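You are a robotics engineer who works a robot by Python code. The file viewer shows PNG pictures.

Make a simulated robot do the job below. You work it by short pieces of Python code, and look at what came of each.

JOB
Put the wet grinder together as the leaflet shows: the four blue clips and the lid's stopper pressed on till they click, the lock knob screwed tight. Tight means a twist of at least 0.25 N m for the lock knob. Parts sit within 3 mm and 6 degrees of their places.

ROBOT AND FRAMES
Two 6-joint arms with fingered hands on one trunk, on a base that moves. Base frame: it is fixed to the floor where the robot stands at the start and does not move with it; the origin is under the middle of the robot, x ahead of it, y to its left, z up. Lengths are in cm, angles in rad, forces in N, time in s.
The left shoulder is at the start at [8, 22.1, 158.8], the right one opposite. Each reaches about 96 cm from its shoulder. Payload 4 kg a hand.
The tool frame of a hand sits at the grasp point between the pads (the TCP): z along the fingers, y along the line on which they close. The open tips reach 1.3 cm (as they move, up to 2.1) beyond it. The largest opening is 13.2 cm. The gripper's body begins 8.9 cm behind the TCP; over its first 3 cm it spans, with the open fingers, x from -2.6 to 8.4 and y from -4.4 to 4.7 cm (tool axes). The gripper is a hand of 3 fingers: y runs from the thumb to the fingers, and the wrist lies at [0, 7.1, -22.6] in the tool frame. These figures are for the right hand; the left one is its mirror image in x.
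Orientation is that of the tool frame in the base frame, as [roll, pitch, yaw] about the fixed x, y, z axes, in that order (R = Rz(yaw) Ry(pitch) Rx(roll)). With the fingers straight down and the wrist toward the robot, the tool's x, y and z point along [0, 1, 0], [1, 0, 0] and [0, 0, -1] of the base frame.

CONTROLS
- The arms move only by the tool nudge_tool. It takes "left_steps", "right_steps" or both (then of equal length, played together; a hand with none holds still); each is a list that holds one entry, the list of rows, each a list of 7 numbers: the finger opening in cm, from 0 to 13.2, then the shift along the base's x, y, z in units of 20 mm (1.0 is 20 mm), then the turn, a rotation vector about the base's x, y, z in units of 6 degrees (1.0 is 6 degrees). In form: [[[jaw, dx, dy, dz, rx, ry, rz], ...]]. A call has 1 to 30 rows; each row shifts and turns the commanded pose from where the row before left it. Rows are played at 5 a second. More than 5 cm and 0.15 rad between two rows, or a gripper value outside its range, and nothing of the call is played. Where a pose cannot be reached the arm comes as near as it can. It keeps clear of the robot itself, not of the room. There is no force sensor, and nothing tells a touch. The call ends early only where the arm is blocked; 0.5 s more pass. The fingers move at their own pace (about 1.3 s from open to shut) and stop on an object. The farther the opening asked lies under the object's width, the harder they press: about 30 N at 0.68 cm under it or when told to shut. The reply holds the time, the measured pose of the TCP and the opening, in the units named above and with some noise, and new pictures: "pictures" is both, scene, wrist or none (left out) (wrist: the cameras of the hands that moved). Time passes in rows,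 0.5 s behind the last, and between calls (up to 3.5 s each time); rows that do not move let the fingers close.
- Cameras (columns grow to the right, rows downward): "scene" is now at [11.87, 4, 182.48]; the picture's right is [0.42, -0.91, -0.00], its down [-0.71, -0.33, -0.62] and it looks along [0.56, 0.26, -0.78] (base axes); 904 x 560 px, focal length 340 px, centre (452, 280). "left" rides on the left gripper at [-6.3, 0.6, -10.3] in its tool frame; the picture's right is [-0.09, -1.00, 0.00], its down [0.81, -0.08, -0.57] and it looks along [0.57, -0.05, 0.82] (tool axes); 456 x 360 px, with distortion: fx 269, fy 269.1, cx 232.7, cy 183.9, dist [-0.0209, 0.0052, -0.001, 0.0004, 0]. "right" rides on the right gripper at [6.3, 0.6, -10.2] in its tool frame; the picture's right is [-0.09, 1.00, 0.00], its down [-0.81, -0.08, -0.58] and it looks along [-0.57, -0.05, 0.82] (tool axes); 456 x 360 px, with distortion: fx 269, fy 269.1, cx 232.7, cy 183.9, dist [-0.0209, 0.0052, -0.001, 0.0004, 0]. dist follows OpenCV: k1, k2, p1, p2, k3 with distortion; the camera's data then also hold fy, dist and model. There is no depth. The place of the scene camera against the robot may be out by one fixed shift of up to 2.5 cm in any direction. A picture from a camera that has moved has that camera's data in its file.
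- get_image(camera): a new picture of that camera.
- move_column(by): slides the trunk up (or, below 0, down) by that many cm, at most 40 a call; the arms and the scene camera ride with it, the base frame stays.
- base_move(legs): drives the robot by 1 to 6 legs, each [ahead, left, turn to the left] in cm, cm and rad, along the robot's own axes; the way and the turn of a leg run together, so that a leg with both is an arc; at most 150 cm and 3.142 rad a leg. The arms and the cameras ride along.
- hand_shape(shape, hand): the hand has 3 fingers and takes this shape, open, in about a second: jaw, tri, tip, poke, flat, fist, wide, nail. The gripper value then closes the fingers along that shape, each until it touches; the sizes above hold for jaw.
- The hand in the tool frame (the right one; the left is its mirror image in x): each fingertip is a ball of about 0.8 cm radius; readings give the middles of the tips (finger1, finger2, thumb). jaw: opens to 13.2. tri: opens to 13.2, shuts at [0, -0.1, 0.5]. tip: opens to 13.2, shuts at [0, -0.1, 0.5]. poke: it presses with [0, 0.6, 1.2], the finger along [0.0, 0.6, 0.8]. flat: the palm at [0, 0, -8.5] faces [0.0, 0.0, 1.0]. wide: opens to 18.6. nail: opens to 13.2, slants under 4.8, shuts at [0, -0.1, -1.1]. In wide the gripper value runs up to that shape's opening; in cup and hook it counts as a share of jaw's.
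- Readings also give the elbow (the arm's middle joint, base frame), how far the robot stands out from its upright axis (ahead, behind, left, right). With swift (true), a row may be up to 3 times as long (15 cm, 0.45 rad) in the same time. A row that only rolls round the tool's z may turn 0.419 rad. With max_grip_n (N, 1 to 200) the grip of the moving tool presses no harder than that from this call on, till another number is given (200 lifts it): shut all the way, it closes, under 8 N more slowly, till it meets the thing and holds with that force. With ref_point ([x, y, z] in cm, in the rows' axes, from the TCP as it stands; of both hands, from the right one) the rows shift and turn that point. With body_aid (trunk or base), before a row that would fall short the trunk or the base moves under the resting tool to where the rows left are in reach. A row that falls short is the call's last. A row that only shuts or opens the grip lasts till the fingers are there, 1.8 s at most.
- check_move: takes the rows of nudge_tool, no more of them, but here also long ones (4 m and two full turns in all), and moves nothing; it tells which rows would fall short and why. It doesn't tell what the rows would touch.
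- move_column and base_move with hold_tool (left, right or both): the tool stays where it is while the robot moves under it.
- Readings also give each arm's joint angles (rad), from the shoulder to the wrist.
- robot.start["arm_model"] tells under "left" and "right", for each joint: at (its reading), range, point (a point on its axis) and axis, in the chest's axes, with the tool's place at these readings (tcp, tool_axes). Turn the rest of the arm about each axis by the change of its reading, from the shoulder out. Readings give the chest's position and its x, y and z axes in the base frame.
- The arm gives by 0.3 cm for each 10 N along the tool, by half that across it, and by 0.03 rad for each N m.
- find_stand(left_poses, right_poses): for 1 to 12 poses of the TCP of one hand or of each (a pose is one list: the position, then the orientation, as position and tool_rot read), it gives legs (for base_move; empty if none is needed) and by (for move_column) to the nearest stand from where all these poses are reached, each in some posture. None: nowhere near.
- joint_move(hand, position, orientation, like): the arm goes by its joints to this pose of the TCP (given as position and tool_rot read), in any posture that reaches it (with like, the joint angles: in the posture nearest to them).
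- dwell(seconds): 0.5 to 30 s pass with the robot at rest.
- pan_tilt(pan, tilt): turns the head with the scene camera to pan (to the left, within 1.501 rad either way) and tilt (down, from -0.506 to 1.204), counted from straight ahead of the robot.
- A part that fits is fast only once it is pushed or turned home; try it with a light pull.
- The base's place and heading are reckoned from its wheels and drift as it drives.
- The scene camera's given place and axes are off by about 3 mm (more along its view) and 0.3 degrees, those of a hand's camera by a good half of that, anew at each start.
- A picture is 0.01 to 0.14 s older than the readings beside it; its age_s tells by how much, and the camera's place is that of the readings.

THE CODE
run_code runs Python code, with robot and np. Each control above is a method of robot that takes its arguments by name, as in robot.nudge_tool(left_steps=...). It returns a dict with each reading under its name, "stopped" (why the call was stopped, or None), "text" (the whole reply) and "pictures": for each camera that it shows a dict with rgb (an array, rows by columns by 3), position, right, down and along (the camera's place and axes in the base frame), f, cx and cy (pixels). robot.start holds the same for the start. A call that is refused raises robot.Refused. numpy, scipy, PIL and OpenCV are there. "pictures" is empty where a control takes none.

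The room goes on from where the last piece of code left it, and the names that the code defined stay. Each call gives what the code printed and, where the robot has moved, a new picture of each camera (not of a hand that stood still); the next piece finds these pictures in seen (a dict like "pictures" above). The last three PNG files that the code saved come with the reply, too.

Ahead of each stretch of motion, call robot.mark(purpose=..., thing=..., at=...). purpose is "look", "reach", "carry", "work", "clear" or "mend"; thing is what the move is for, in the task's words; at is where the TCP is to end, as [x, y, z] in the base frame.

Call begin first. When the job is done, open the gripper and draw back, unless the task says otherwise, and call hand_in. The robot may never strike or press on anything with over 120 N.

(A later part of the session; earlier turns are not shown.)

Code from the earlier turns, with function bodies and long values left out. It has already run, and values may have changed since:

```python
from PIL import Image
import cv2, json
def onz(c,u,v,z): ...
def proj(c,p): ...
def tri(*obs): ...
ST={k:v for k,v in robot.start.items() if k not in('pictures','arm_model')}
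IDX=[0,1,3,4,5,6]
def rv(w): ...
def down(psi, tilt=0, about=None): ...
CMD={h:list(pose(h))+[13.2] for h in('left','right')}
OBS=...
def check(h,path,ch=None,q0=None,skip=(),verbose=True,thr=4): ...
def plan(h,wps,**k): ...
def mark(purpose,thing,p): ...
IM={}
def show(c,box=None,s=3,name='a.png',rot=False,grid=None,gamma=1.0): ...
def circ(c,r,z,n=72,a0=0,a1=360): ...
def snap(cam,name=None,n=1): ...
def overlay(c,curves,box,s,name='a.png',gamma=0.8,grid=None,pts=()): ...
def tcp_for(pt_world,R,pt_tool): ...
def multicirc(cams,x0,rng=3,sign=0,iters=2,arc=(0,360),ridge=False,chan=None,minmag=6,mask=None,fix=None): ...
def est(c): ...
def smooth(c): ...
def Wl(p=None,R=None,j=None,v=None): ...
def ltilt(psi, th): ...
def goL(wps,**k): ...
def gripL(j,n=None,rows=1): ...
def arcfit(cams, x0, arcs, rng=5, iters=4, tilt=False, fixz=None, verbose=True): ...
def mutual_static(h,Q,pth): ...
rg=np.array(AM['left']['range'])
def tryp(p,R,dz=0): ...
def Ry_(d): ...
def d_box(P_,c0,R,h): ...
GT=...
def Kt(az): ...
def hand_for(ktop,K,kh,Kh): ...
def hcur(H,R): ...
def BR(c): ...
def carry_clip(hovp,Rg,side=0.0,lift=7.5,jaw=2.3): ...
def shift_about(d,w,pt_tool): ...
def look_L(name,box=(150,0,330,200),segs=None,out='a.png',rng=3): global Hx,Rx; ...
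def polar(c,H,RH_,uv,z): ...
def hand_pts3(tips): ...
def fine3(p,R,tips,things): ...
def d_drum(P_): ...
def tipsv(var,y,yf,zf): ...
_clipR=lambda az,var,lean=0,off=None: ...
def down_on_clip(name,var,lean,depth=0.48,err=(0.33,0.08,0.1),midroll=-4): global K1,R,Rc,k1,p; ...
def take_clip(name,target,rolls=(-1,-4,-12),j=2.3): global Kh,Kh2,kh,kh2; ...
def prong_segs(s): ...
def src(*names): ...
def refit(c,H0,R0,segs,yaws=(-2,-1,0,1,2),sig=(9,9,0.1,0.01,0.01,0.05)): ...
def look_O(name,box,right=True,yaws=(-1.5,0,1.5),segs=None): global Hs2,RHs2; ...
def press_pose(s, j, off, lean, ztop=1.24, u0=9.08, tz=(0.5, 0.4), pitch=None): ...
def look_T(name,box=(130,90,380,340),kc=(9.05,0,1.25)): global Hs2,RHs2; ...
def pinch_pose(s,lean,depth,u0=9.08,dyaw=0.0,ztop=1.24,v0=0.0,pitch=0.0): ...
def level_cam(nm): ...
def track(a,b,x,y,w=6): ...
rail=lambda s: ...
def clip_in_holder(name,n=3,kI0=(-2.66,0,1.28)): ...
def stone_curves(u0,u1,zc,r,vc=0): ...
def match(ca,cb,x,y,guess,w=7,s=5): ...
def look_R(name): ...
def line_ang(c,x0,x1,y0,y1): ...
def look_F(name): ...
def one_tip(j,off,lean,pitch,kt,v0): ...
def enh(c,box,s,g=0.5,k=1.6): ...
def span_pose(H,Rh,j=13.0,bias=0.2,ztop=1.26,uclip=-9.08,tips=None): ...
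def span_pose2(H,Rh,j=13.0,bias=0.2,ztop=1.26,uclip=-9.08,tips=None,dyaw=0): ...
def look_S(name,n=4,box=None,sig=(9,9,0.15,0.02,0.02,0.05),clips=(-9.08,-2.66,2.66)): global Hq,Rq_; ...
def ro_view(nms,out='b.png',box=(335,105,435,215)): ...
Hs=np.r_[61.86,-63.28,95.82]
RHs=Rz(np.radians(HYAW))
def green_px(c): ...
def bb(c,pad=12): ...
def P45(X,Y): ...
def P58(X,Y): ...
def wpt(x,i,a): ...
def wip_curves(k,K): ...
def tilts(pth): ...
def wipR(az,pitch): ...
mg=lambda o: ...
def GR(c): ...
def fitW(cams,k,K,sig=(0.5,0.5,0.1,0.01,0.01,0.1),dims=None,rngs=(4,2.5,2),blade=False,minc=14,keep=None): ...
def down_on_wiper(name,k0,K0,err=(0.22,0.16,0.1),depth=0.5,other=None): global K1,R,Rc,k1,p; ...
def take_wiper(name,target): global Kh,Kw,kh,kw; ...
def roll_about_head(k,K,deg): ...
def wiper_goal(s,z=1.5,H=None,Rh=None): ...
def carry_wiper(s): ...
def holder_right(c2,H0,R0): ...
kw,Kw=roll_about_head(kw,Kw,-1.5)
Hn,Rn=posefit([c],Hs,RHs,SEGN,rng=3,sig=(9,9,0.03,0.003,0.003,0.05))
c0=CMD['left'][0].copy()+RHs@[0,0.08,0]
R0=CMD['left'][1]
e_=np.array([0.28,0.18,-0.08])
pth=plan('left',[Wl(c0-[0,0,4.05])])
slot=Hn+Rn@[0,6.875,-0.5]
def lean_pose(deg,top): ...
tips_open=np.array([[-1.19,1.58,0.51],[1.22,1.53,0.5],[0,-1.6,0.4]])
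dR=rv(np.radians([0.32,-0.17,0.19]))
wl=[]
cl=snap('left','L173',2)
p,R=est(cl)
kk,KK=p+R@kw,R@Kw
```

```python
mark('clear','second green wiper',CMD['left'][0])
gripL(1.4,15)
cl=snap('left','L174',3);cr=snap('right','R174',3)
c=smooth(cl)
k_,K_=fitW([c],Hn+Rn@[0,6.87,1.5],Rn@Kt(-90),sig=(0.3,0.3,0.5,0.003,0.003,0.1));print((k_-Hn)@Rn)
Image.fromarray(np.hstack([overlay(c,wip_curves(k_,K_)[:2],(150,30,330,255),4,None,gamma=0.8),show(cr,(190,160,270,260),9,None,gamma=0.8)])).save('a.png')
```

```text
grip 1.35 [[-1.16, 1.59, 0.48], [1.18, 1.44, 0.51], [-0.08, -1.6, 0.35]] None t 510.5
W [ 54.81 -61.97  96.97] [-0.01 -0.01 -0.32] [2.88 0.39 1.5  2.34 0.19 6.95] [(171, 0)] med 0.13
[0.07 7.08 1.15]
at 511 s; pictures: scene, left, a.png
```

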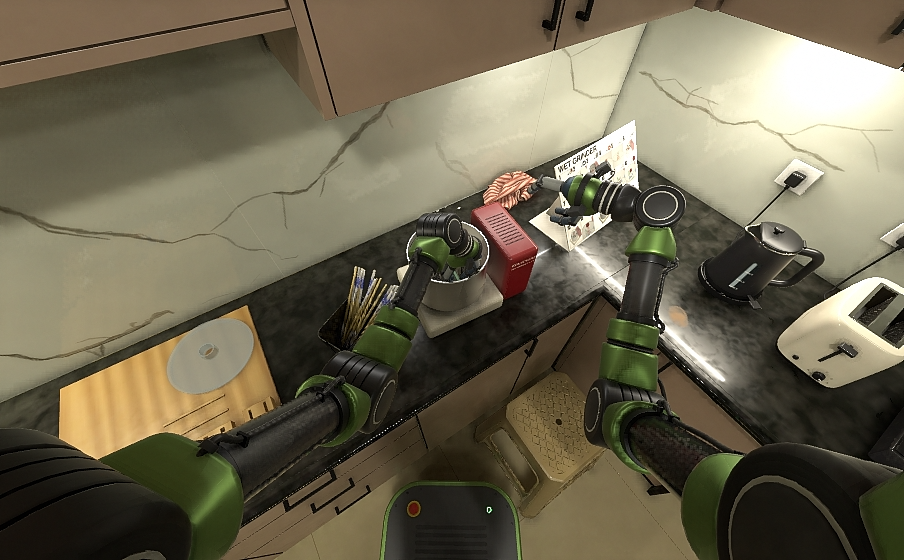

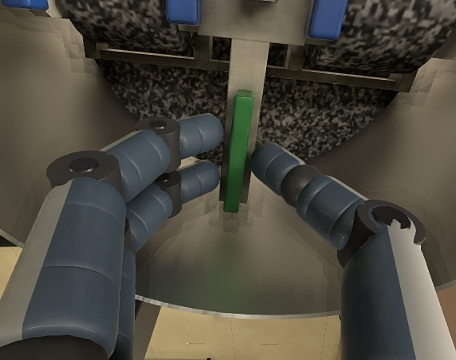

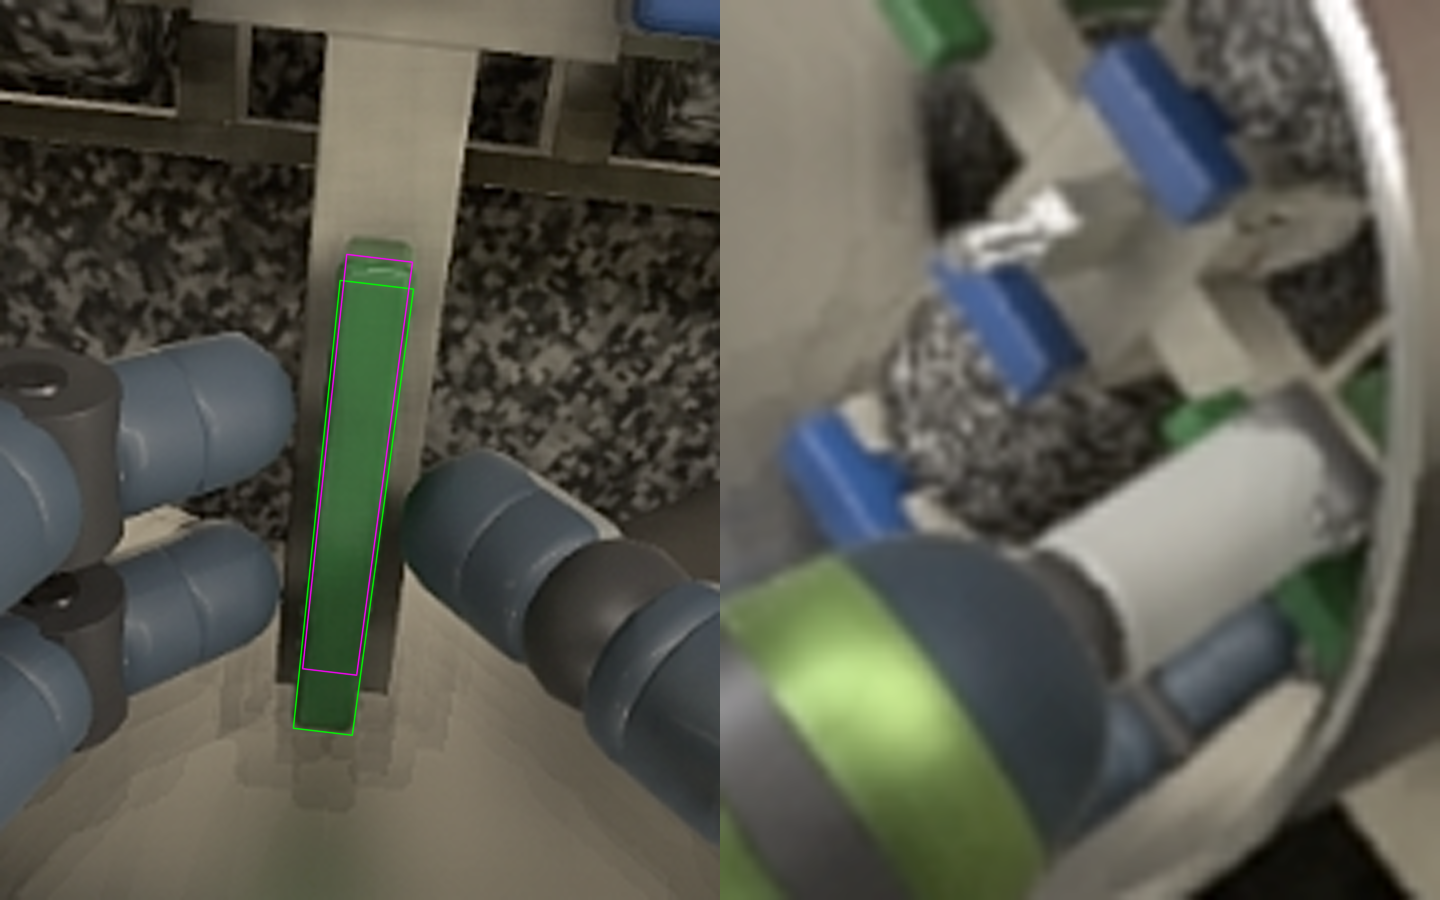

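```python
kn_,Kn_=Hn+Rn@[0,6.87,1.5],Rn@Kt(-90)
GT['wipN']=lambda P_:d_box(P_,kn_-[0,0,0.75],Kn_,[2.88,0.39,0.75])
show(IM['R4'],None,3,'a.png');show(IM['R5'],None,3,'b.png')
B0=np.array([50.8,4.3,84.6])
vis=[]
for k,c in IM.items():
    if 'position' not in c or not k.startswith('L'): continue
    d=B0-c['position'];z=d@c['along']
    if z<3: continue
    uv=proj(c,B0[None]) if True else 0
    uv=np.array(uv).reshape(-1)
    if 15<uv[0]<440 and 15<uv[1]<345 and np.linalg.norm(d)<32: vis.append((k,round(float(np.linalg.norm(d)),1),uv.round(0).tolist(),round(float(np.degrees(np.arcsin(-d[2]/np.linalg.norm(d)))))))
print(vis)
```

```text
[('L3', 29.5, [151.0, 129.0], 62), ('L46', 26.4, [317.0, 176.0], 53), ('L47', 18.1, [367.0, 287.0], 30), ('L48', 20.2, [343.0, 239.0], 39), ('L53', 13.8, [309.0, 249.0], 39), ('L87', 14.7, [362.0, 124.0], 65), ('L88', 12.9, [375.0, 146.0], 54), ('L89', 13.0, [372.0, 136.0], 56), ('L90', 12.9, [376.0, 137.0], 57), ('L91', 15.9, [358.0, 117.0], 70), ('L92', 15.9, [358.0, 117.0], 70), ('L128', 12.1, [403.0, 62.0], 57), ('L129', 11.4, [400.0, 77.0], 48), ('L130a', 11.6, [405.0, 81.0], 47), ('L130', 14.2, [393.0, 40.0], 63), ('L161', 20.9, [146.0, 192.0], 63), ('L162', 18.8, [135.0, 209.0], 54), ('L163a', 18.8, [135.0, 209.0], 54), ('L163', 21.6, [151.0, 184.0], 60), ('L168', 22.1, [95.0, 188.0], 57), ('L169', 20.0, [82.0, 199.0], 49), ('L170a', 20.1, [82.0, 200.0], 49), ('L170', 23.0, [107.0, 177.0], 55)]
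at 511 s; pictures: a.png, b.png
```

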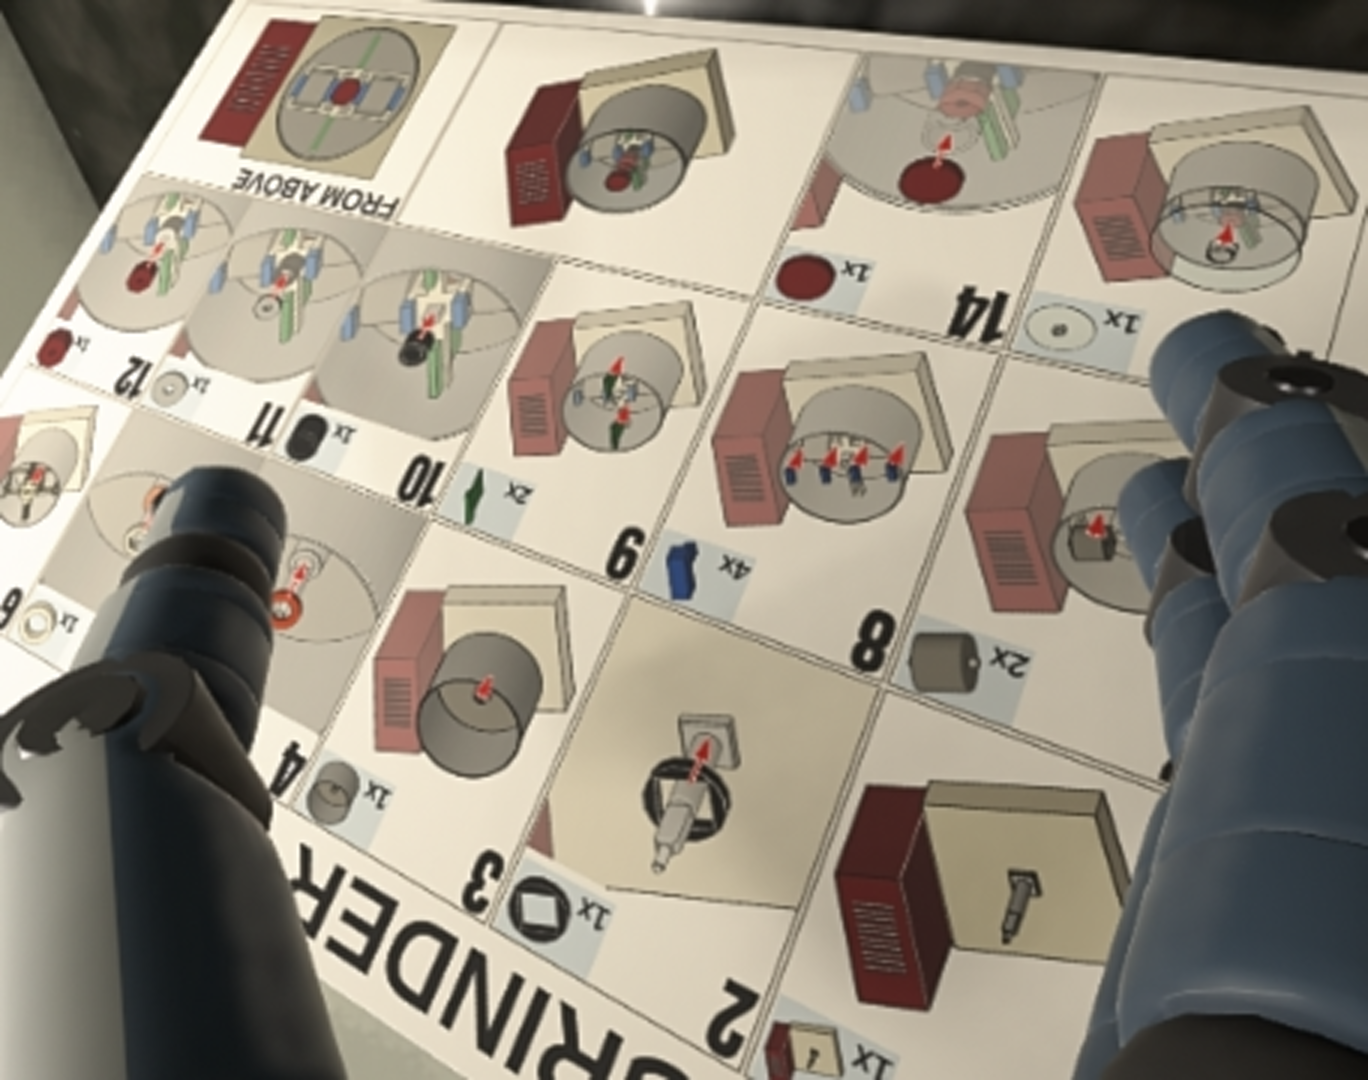

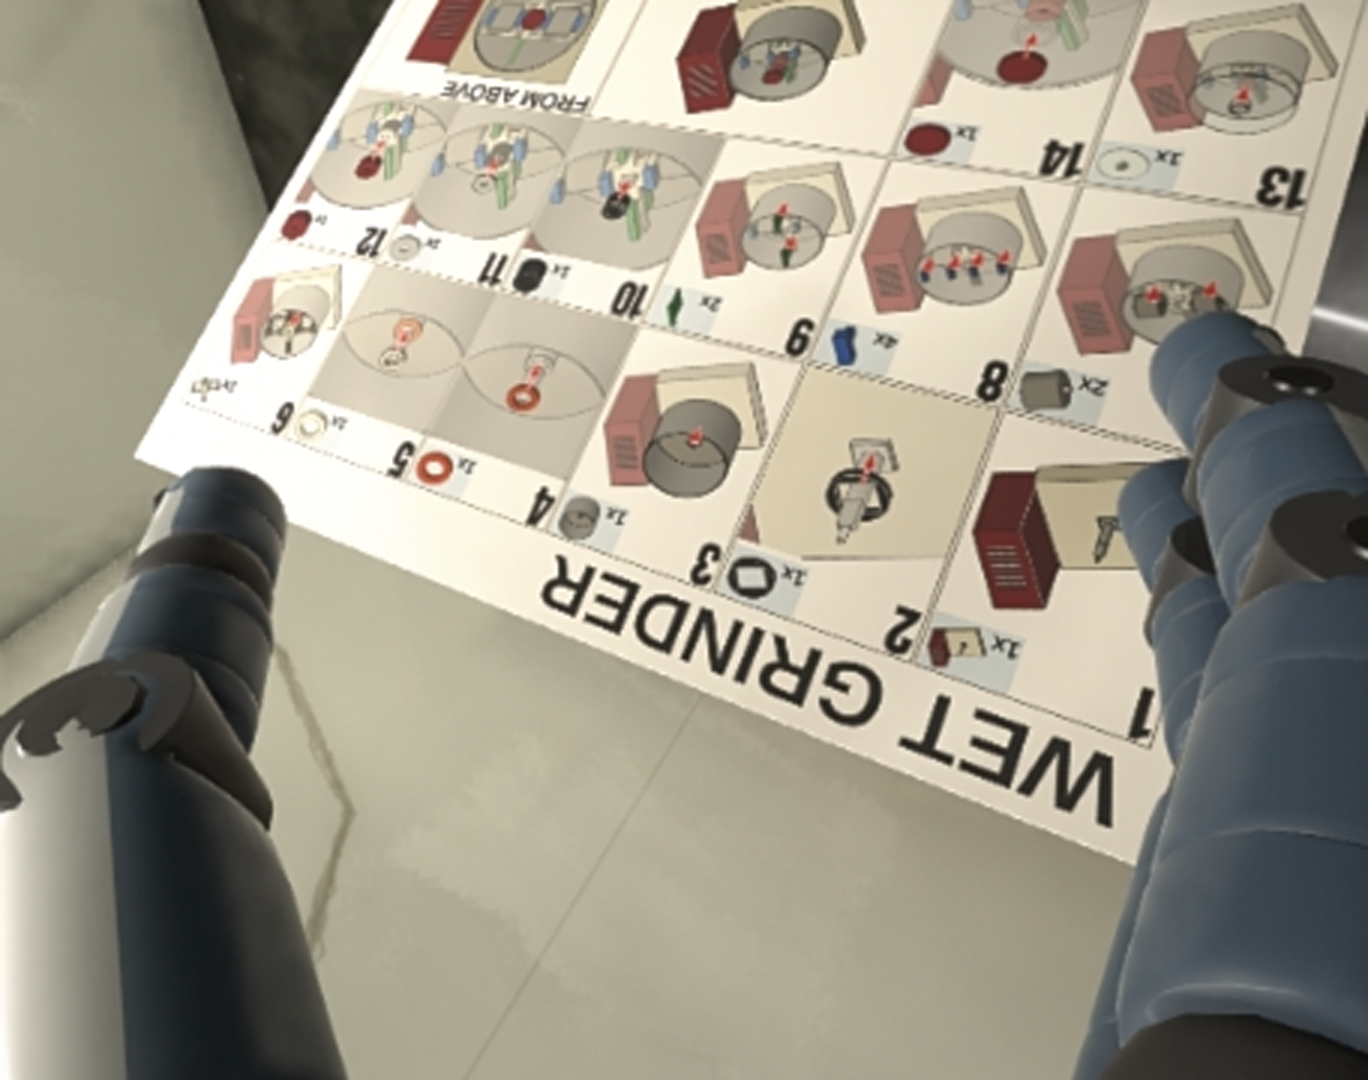

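```python
def crop_at(k,P_,half=45,s=4,gamma=0.6,curves=None):
    c=IM[k] if isinstance(k,str) else k
    uv=np.array(proj(c,np.array(P_)[None])).reshape(-1);x0=int(np.clip(uv[0]-half,0,456-2*half));y0=int(np.clip(uv[1]-half,0,360-2*half))
    o=overlay(c,curves,(x0,y0,x0+2*half,y0+2*half),s,None,gamma=gamma,grid=20) if curves is not None else show(c,(x0,y0,x0+2*half,y0+2*half),s,None,gamma=gamma,grid=20)
    o=np.ascontiguousarray(o)
    if isinstance(k,str): cv2.putText(o,k,(5,o.shape[0]-8),0,0.6,(255,255,0),2)
    return o
ks=['L46','L47','L48','L53','L87','L88','L91','L128','L129','L130','L3','L161']
ims=[crop_at(k,B0-[0,0,1]) for k in ks]
Image.fromarray(np.vstack([np.hstack(ims[i:i+4]) for i in(0,4,8)])).save('a.png')
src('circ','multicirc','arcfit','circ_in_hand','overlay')
```

```text
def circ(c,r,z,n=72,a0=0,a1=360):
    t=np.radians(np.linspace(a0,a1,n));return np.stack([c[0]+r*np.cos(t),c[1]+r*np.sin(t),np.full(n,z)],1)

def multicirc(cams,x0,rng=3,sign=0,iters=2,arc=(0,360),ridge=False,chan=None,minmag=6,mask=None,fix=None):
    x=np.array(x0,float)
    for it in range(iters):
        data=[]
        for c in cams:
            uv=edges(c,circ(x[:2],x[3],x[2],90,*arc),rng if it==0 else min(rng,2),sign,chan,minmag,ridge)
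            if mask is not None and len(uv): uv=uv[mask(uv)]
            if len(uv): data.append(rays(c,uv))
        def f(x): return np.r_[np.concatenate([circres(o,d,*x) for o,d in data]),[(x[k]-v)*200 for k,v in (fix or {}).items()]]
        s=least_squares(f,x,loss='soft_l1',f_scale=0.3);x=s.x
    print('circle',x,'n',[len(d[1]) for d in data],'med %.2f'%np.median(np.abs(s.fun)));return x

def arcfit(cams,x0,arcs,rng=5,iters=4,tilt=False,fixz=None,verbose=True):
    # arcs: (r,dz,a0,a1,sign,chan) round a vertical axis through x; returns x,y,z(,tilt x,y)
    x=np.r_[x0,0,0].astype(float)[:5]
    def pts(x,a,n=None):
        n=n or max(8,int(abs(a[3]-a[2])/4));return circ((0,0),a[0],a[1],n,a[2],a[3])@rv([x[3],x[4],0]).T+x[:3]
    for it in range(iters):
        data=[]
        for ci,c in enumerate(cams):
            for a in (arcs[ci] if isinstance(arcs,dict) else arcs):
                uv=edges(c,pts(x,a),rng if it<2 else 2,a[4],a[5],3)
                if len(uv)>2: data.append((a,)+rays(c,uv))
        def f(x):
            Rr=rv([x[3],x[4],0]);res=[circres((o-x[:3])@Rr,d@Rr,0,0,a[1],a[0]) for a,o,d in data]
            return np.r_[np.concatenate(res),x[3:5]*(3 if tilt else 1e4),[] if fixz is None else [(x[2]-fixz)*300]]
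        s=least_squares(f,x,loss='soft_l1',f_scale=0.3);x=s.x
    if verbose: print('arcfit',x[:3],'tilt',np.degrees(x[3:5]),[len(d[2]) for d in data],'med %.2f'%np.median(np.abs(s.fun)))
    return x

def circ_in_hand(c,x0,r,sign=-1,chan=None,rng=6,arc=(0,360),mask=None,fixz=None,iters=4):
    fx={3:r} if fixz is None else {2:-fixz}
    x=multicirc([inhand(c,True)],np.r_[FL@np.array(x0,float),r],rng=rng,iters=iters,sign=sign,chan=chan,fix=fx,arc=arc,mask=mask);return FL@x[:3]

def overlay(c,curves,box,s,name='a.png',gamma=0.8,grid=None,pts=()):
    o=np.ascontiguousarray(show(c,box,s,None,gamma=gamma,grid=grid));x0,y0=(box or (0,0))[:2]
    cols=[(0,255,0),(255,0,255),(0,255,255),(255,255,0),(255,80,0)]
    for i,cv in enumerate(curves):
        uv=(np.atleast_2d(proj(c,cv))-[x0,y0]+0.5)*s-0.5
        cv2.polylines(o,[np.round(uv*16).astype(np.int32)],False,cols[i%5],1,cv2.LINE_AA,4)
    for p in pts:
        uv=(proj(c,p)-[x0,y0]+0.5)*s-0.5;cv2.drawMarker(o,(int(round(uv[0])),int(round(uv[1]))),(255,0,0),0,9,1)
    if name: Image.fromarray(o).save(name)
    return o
at 511 s; pictures: a.png
```

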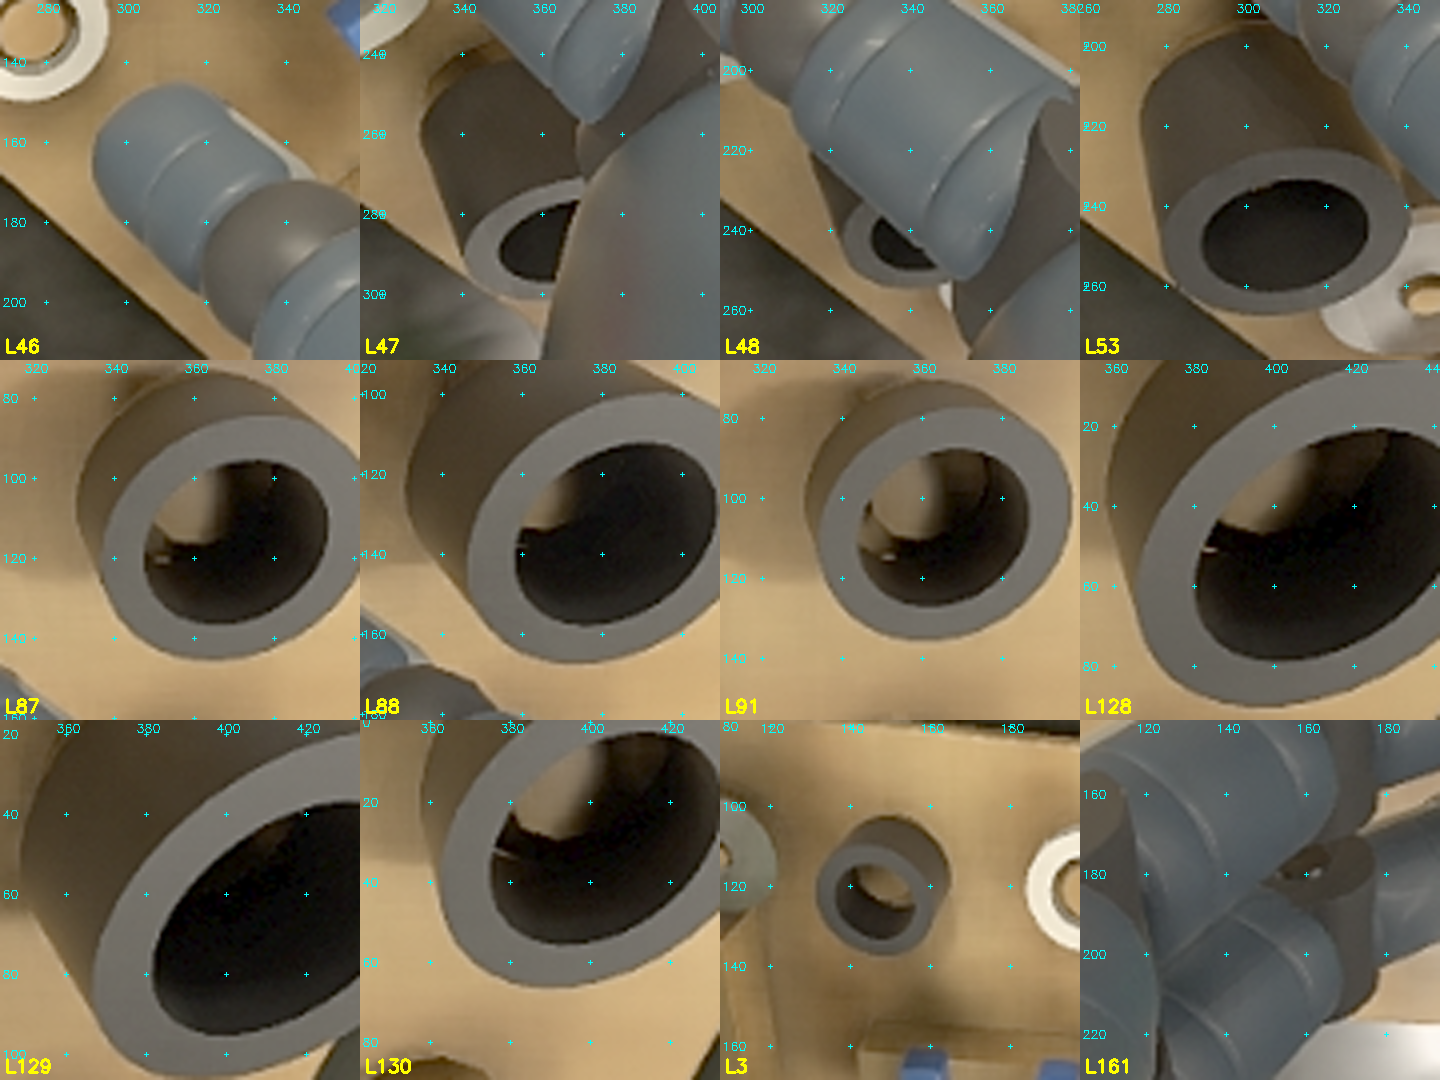

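```python
def sm(k):
    c=IM[k]
    try: return smooth(c)
    except Exception as e: print(k,'no smooth',e);return c
t0=tri((IM['L53'],309.5,247.5),(IM['L87'],370,116),(IM['L91'],365.5,107),(IM['L88'],383,135));print(t0)
t0=np.array(t0[0] if isinstance(t0,tuple) else t0)
cams=[sm(k) for k in('L53','L87','L88','L91','L128','L129','L130')]
xi=multicirc(cams,np.r_[t0,1.05],rng=4,iters=4,sign=0)
xo=multicirc(cams,np.r_[xi[:3],1.48],rng=3,iters=3,sign=0)
ims=[crop_at(c,xi[:3]-[0,0,1],half=55,s=3,curves=[circ(xi,xi[3],xi[2]),circ(xi,xo[3],xi[2]),circ(xi,xo[3],xi[2]-2.6)]) for c in cams+[sm('L47')]]
Image.fromarray(np.vstack([np.hstack(ims[i:i+4]) for i in(0,4)])).save('a.png')
```

```text
(array([50.48,  3.96, 84.3 ]), [0.24, 0.11, 0.09, 0.11])
circle [50.54  4.03 84.45  1.02] n [26, 81, 83, 79, 53, 28, 69] med 0.58
circle [50.56  4.01 84.49  1.51] n [28, 87, 86, 88, 60, 35, 53] med 0.67
at 511 s; pictures: a.png
```

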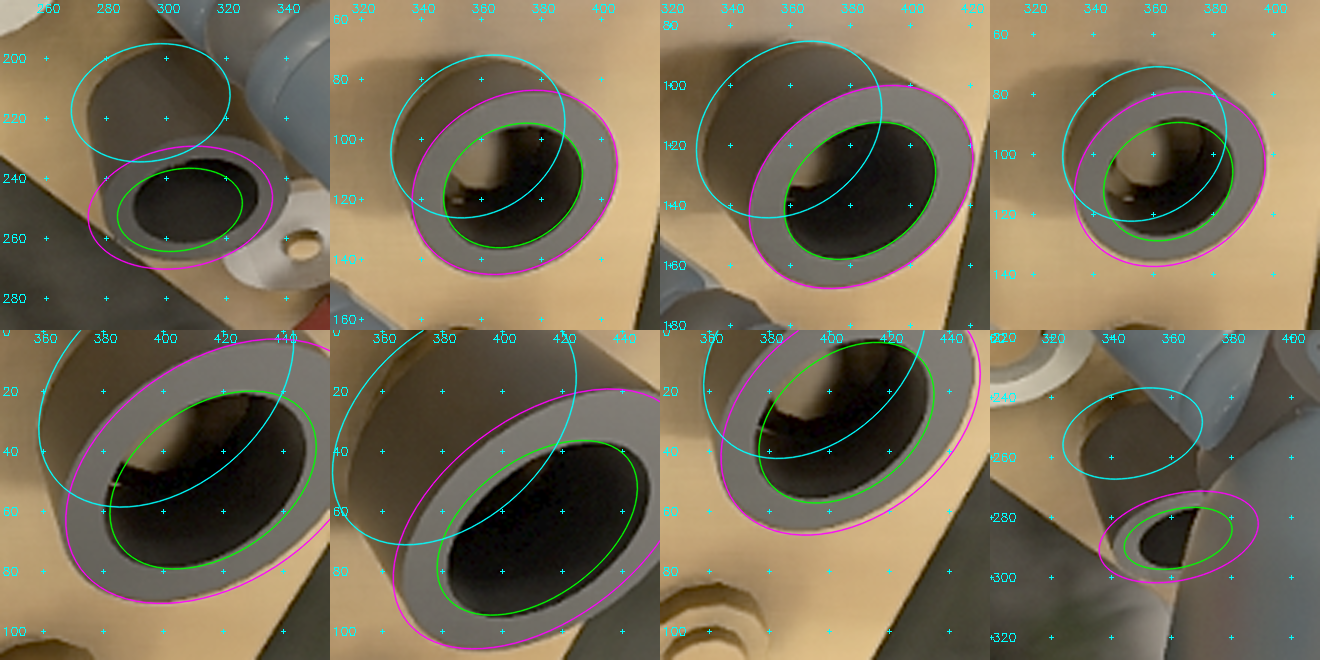

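```python
BU=np.array([50.55,4.02,84.45])
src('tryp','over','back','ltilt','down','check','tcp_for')
W0=np.array([50.4,-0.4,83]);K0_=np.array([49.5,-4.9,84.2])
def views(P_,maxd=30):
    out=[]
    for k,c in IM.items():
        if 'position' not in c or not k.startswith('L'): continue
        d=P_-c['position']
        if d@c['along']<3: continue
        uv=np.array(proj(c,P_[None])).reshape(-1)
        if 15<uv[0]<440 and 15<uv[1]<345 and np.linalg.norm(d)<maxd: out.append(k)
    return out
print(views(W0),views(K0_))
ks=views(W0)
ims=[crop_at(k,W0,half=40,s=3) for k in ks][:24]
while len(ims)%6: ims.append(np.zeros_like(ims[0]))
Image.fromarray(np.vstack([np.hstack(ims[i:i+6]) for i in range(0,len(ims),6)])).save('a.png')
ks=views(K0_)
ims=[crop_at(k,K0_,half=40,s=3) for k in ks][:24]
while len(ims)%6: ims.append(np.zeros_like(ims[0]))
Image.fromarray(np.vstack([np.hstack(ims[i:i+6]) for i in range(0,len(ims),6)])).save('b.png')
```

```text
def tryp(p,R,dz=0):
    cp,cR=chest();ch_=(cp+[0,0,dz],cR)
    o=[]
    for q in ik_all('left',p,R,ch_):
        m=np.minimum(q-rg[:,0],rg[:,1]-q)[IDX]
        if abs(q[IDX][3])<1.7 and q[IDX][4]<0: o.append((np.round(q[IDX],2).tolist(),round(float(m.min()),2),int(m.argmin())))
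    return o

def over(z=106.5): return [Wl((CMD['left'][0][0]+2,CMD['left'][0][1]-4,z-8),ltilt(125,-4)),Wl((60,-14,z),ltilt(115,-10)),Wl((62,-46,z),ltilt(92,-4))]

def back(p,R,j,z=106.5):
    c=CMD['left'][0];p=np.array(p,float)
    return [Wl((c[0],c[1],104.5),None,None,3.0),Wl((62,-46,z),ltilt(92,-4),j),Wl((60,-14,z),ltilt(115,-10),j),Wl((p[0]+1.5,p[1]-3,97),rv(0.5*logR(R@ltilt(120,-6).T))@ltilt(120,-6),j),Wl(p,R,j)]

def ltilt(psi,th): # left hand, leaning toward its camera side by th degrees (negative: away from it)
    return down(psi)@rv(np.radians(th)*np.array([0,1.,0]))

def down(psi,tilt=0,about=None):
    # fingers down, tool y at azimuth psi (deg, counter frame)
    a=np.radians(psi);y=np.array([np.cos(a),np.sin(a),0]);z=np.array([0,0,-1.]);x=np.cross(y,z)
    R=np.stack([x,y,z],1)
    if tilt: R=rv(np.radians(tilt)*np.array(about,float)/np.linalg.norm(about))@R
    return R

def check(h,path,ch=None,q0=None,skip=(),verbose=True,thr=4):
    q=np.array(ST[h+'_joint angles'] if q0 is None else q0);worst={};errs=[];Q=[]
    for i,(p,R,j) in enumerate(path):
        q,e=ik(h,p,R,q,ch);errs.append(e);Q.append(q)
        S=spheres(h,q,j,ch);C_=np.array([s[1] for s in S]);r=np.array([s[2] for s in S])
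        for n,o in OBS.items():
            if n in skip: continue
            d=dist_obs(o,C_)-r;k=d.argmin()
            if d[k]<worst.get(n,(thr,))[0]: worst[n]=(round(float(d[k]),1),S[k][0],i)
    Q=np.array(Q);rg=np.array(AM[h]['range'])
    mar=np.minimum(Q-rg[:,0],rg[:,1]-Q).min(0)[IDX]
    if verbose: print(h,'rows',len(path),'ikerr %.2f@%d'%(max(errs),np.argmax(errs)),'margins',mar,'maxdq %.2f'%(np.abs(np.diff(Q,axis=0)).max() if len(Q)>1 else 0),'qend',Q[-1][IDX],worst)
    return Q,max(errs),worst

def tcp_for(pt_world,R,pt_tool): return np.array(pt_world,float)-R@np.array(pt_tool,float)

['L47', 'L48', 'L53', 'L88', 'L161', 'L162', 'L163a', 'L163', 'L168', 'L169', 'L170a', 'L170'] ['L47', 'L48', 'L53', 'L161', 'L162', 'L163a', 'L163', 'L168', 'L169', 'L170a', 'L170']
at 511 s; pictures: a.png, b.png
```

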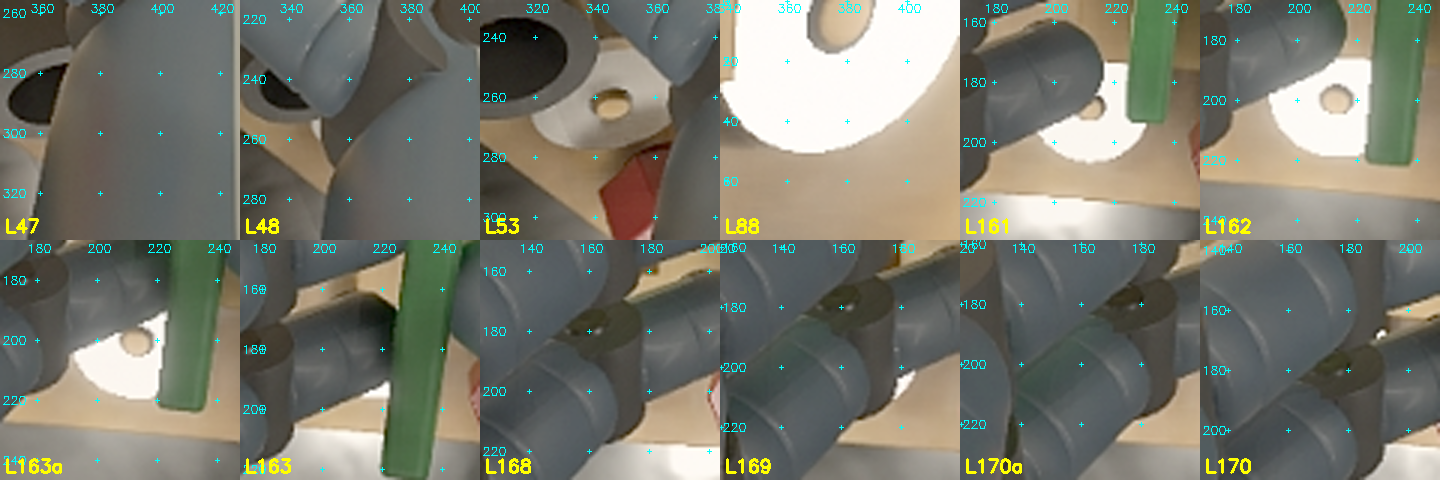

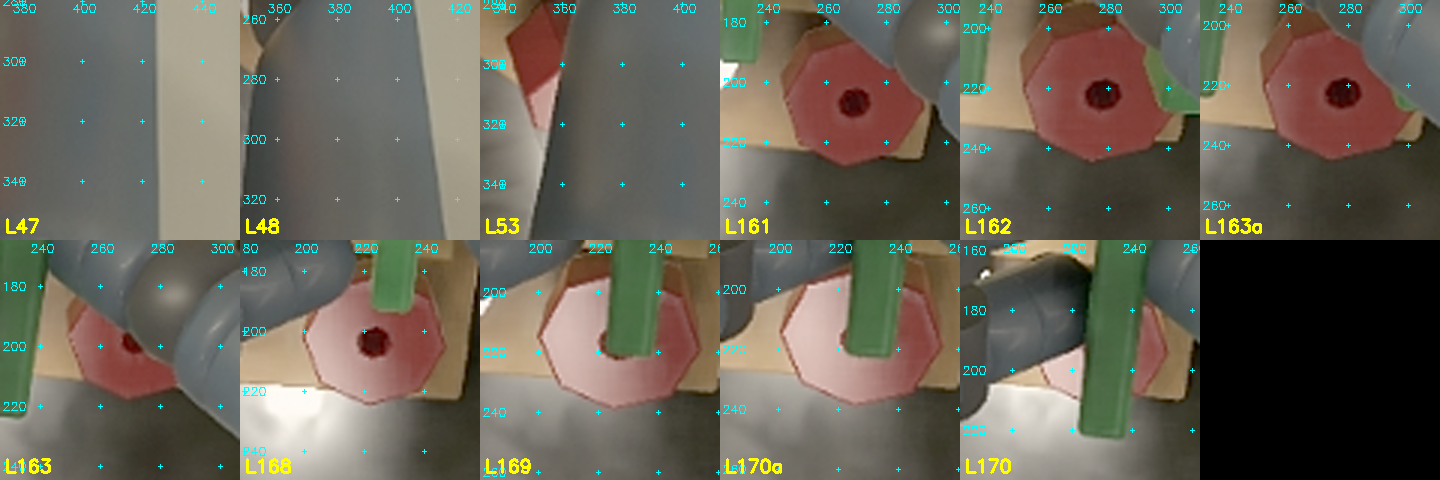

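```python
print('washer',tri((sm('L53'),345.2,262.7),(sm('L162'),212.8,199.3),(sm('L88'),376.5,7),(sm('L163a'),213.2,200)))
print('knob',tri((sm('L161'),270.8,206.5),(sm('L162'),277.3,222),(sm('L168'),223,203.3),(sm('L163a'),277.3,221.5)))
for nm,P_ in(('bush',BU),('washer',np.array([50.4,-0.4,83.2])),('knob',np.array([49.5,-4.9,84]))):
    for psi in(0,30,60,90,110,128,150):
        print(nm,psi,[(tryp(P_+[0,0,dz],down(psi))) for dz in(0,4)])
for psi in range(-200,181,20):
    print(psi,tryp(Hs+[0,0,4],down(psi)),[ (o[1],o[2]) for o in tryp(Hs+[0,0,4],down(psi),-5)],[ (o[1],o[2]) for o in tryp(Hs+[0,0,4],down(psi),-10)])
print(rg[IDX])
```

```text
washer (array([50.64, -0.65, 82.67]), [0.07, 0.05, 0.16, 0.04])
knob (array([50.03, -5.26, 83.96]), [0.06, 0.03, 0.04, 0.05])
bush 0 [[], []]
bush 30 [[], []]
bush 60 [[], []]
bush 90 [[([1.24, -0.03, 1.55, 0.58, -1.93, 1.02], 0.08, 4)], []]
bush 110 [[([1.27, -0.08, 1.61, 0.67, -1.74, 1.29], 0.26, 4)], [([1.27, -0.09, 1.74, 0.68, -1.84, 1.37], 0.17, 4)]]
bush 128 [[([1.28, -0.14, 1.67, 0.7, -1.55, 1.53], 0.46, 4)], [([1.28, -0.15, 1.79, 0.7, -1.64, 1.6], 0.37, 4)]]
bush 150 [[([1.26, -0.21, 1.73, 0.67, -1.29, 1.84], 0.6, 0)], [([1.26, -0.22, 1.86, 0.65, -1.38, 1.91], 0.6, 0)]]
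washer 0 [[], []]
washer 30 [[], []]
washer 60 [[], []]
washer 90 [[([1.13, -0.09, 1.58, 0.61, -1.84, 1.09], 0.16, 4)], [([1.14, -0.1, 1.71, 0.63, -1.94, 1.16], 0.07, 4)]]
washer 110 [[([1.16, -0.15, 1.64, 0.68, -1.65, 1.35], 0.36, 4)], [([1.16, -0.16, 1.77, 0.69, -1.74, 1.43], 0.27, 4)]]
washer 128 [[([1.17, -0.21, 1.69, 0.7, -1.45, 1.59], 0.56, 4)], [([1.17, -0.22, 1.82, 0.7, -1.54, 1.66], 0.47, 4)]]
washer 150 [[([1.14, -0.27, 1.75, 0.66, -1.18, 1.91], 0.73, 0)], [([1.14, -0.29, 1.88, 0.63, -1.27, 1.98], 0.69, 2)]]
knob 0 [[], []]
knob 30 [[], []]
knob 60 [[], []]
knob 90 [[([1.03, -0.17, 1.68, 0.64, -1.8, 1.2], 0.21, 4)], [([1.03, -0.18, 1.81, 0.66, -1.89, 1.27], 0.12, 4)]]
knob 110 [[([1.05, -0.23, 1.74, 0.69, -1.59, 1.45], 0.42, 4)], [([1.05, -0.24, 1.86, 0.7, -1.68, 1.52], 0.33, 4)]]
knob 128 [[([1.04, -0.29, 1.78, 0.69, -1.38, 1.69], 0.63, 4)], [([1.04, -0.3, 1.91, 0.68, -1.46, 1.76], 0.54, 4)]]
knob 150 [[([1.0, -0.35, 1.83, 0.62, -1.1, 2.04], 0.73, 2)], [([1.0, -0.37, 1.96, 0.59, -1.2, 2.11], 0.6, 2)]]
-200 [([-0.38, 0.66, 1.01, -0.43, -1.11, -2.44], 0.56, 5)] [(0.5, 5)] [(0.45, 5)]
-180 [([-0.4, 0.73, 0.88, -0.6, -1.25, -2.06], 0.75, 4)] [(0.63, 4)] [(0.53, 4)]
-160 [([-0.42, 0.84, 0.68, -0.69, -1.4, -1.7], 0.61, 4)] [(0.48, 4)] [(0.38, 4)]
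-140 [] [(0.35, 4)] [(0.23, 4)]
-120 [] [] [(0.14, 4)]
-100 [] [] []
-80 [] [] []
-60 [] [] []
-40 [] [] []
-20 [] [] []
0 [] [] []
20 [] [] [(0.15, 4)]
40 [([-0.21, 1.02, 0.34, 0.7, -1.45, 1.38], 0.3, 2)] [(0.37, 4)] [(0.26, 4)]
60 [([-0.21, 0.82, 0.73, 0.68, -1.37, 1.77], 0.64, 4)] [(0.51, 4)] [(0.41, 4)]
80 [([-0.23, 0.72, 0.91, 0.58, -1.22, 2.13], 0.79, 4)] [(0.67, 4)] [(0.56, 4)]
100 [([-0.26, 0.65, 1.03, 0.39, -1.09, 2.52], 0.48, 5)] [(0.42, 5)] [(0.38, 5)]
120 [([-0.3, 0.62, 1.08, 0.12, -1.01, 2.96], 0.04, 5)] [(0.02, 5)] [(0.01, 5)]
140 [([-0.34, 0.63, 1.07, -0.18, -1.02, -2.87], 0.13, 5)] [(0.11, 5)] [(0.09, 5)]
160 [([-0.38, 0.66, 1.01, -0.43, -1.11, -2.44], 0.56, 5)] [(0.5, 5)] [(0.45, 5)]
180 [([-0.4, 0.73, 0.88, -0.6, -1.25, -2.06], 0.75, 4)] [(0.63, 4)] [(0.53, 4)]
[[-1.87  1.87]
 [-1.15  2.16]
 [ 0.03  2.57]
 [-2.86  2.86]
 [-2.01  2.01]
 [-3.    3.  ]]
at 511 s; pictures: none, as the robot has not moved
```

```python
OBS['wipers']=('box',(52.7,-7,82),(58.9,-0.2,84.1))
c0=CMD['left'][0].copy();R0=CMD['left'][1].copy()
Rb=down(128);PB=np.array([0,0.1,0.45])
hov=tcp_for(BU-[0,0,0.65],Rb,PB)+[0,0,3.0]-[0.2,0.15,0]
wl=[Wl(c0+[0.1,0,1.5],None,None,1.5),Wl(c0+[1.2,0.2,5.5],wipR(-9,7)),Wl((58.5,-57,107),wipR(-5,9),2.0),Wl((60,-46,108.5),wipR(2,12),3.8),Wl((58.5,-21,108.5),wipR(22,18)),Wl(hov+[1,-4,8],ltilt(125,-6)),Wl(hov,Rb,None,2.0)]
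pth=plan('left',wl);Q,e,w=check('left',pth,thr=5);print(mutual_static('left',Q,pth));print([p_[2] for p_ in pth])
print([fine3(p_+e_,R_,tips_open,{'d':GT['drum'],'w':GT['wipN']}) for p_,R_,j in pth[:4]])
```

```text
left rows 28 ikerr 0.00@14 margins [0.59 0.88 0.24 2.16 0.36 0.66] maxdq 0.12 qend [ 1.28 -0.16  1.76  0.7  -1.61  1.58] {'gdrum': (0.1, 'fing', 0), 'shaft': (4.4, 'tip', 2), 'cup': (4.1, 'tip', 14), 'wipers': (3.3, 'tip', 27), 'clips': (3.8, 'tip', 27)}
(np.float64(13.3), 'wrist', 'tip', 1)
[1.4, 1.4, 1.4, 2.0, 2.0, 3.8, 3.8, 3.8, 1.4, 1.4, 1.4, 1.4, 1.4, 1.4, 1.4, 1.4, 1.4, 1.4, 1.4, 1.4, 1.4, 1.4, 1.4, 1.4, 1.4, 1.4, 1.4, 1.4]
[{'d': (0.3, 'f+', 15), 'w': (0.27, 'th', 0)}, {'d': (0.78, 'f+', 12), 'w': (0.85, 'th', 0)}, {'d': (1.32, 'f+', 9), 'w': (2.55, 'th', 0)}, {'d': (2.0, 'f+', 5), 'w': (5.03, 'th', 0)}]
at 511 s; pictures: none, as the robot has not moved
```

```python
wl=[Wl(c0+[0.1,0,1.5],None,None,1.5),Wl(c0+[1.2,0.2,5.5],wipR(-9,7)),Wl((58.5,-57,107),wipR(-5,9)),Wl((60,-46,108.5),wipR(2,12),3.8),Wl((58.5,-21,108.5),wipR(22,18),3.8),Wl(hov+[1,-4,8],ltilt(125,-6),3.8),Wl(hov,Rb,3.8,2.0)]
print([p_[2] for p_ in plan('left',wl)])
mark('reach','black bush',BU)
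goL(wl,minclr=0.05)
cl=snap('left','L175',4);cr=snap('right','R175',4);c=smooth(cl)
show(cl,None,3,'a.png',gamma=0.7,grid=20);show(cr,(150,110,280,260),6,'b.png',gamma=0.8);
```

```text
[1.4, 1.4, 1.4, 1.4, 1.4, 3.8, 3.8, 3.8, 3.8, 3.8, 3.8, 3.8, 3.8, 3.8, 3.8, 3.8, 3.8, 3.8, 3.8, 3.8, 3.8, 3.8, 3.8, 3.8, 3.8, 3.8, 3.8, 3.8]
left rows 28 ikerr 0.00@14 margins [0.59 0.88 0.24 2.16 0.36 0.66] maxdq 0.12 qend [ 1.28 -0.16  1.76  0.7  -1.61  1.58] {'gdrum': (0.1, 'fing', 0), 'cup': (4.0, 'tip', 14), 'wipers': (2.5, 'tip', 27), 'clips': (3.6, 'tip', 27)}
left at [50.79  4.06 87.29] err [0.38 0.27 0.04] rot [ 0.11 -0.2  -0.46] jaw 3.79 t 517.3
at 517 s; pictures: scene, left, a.png, b.png
```

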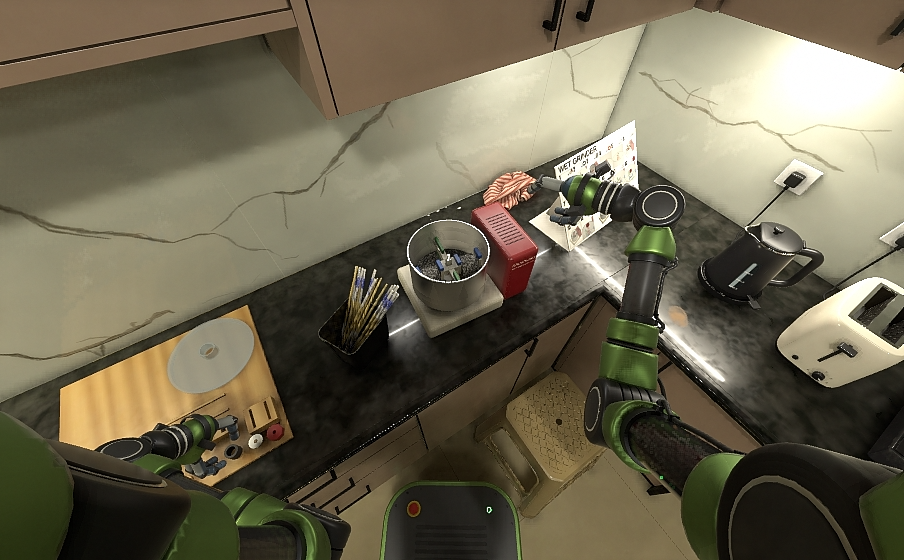

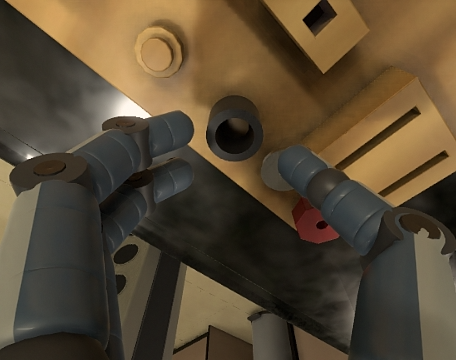

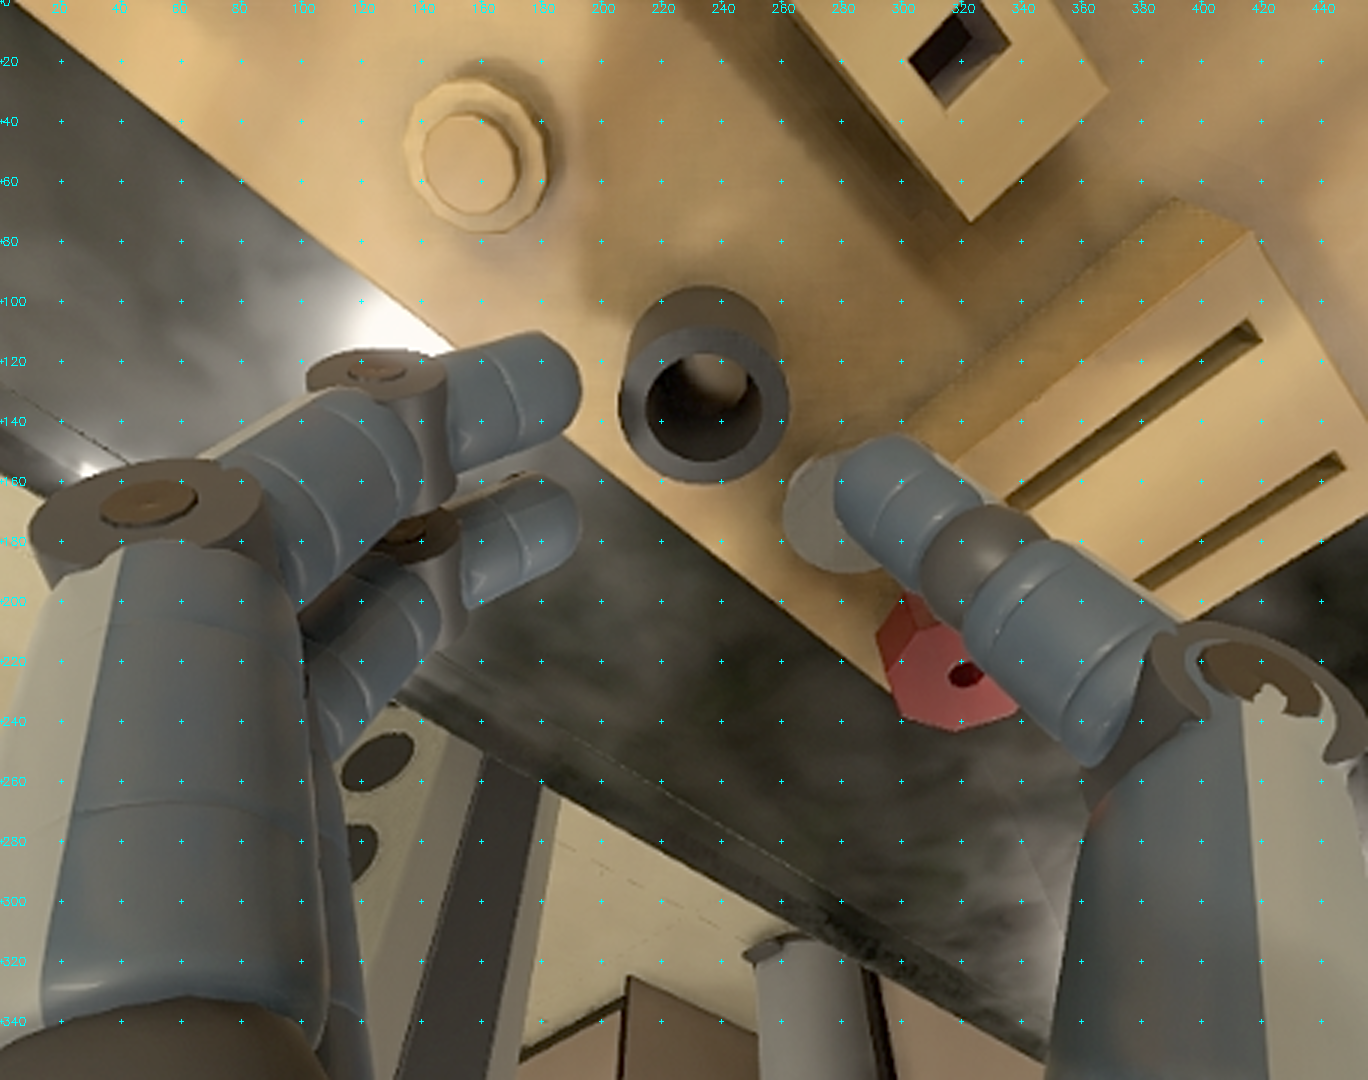

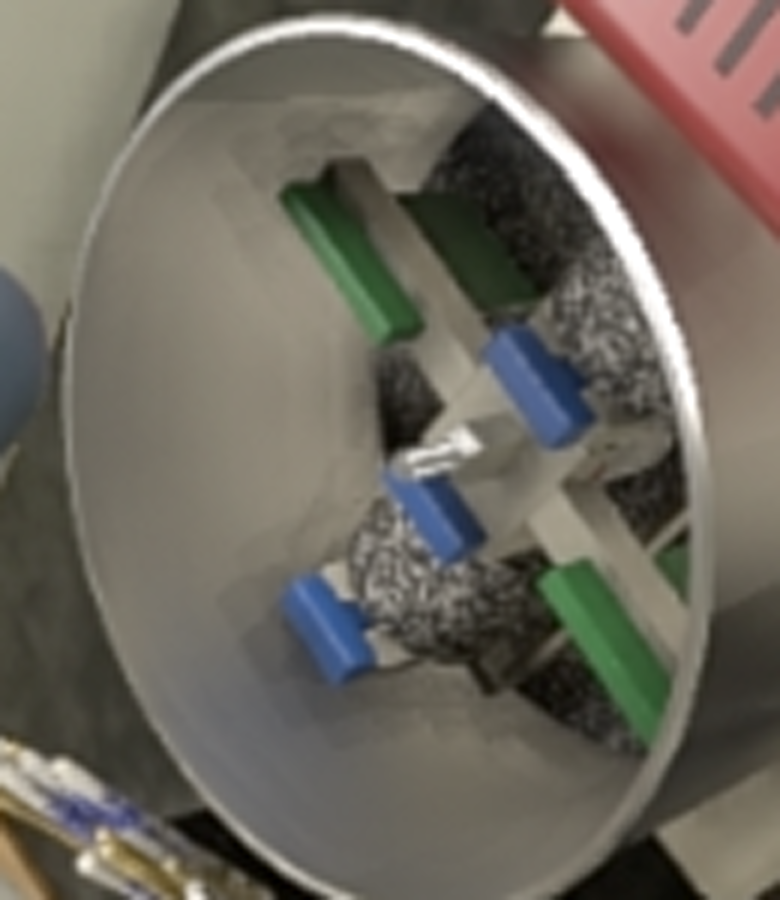

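```python
b0=onz(c,234.5,135.5,84.45);print(b0)
ARB=[(1.02,0,0,360,0,None),(1.5,0,110,320,0,None)]
xb=arcfit([c],b0,ARB,rng=3,fixz=84.45)
xb2=arcfit([c],b0,ARB,rng=3)
print(multicirc([c],np.r_[xb[:3],1.02],fix={2:84.45}),multicirc([c],np.r_[xb[:3],1.5],fix={2:84.45},arc=(110,320)))
overlay(c,[circ(xb,1.02,xb[2]),circ(xb,1.5,xb[2]),circ(xb,1.5,xb[2]-2.4)],(190,80,280,170),10,'a.png',gamma=0.6)
p,R=est(cl);print(p-CMD['left'][0],cl['tips'],(xb[:3]-p)@R)
```

```text
[50.95  4.18 84.45]
arcfit [50.89  4.16 84.45] tilt [-0.  0.] [89, 52] med 0.20
arcfit [50.94  4.2  84.56] tilt [-0. -0.] [89, 52] med 0.10
circle [50.9   4.16 84.45  1.03] n [84] med 0.09
circle [50.9   4.17 84.45  1.52] n [88] med 0.09
[50.9   4.16 84.45  1.03] [50.9   4.17 84.45  1.52]
[0.37 0.32 0.01] [[-1.24  2.72  0.51]
 [ 1.26  2.7   0.54]
 [ 0.   -2.83  0.39]] [-0.1  -0.03  2.81]
at 517 s; pictures: a.png
```

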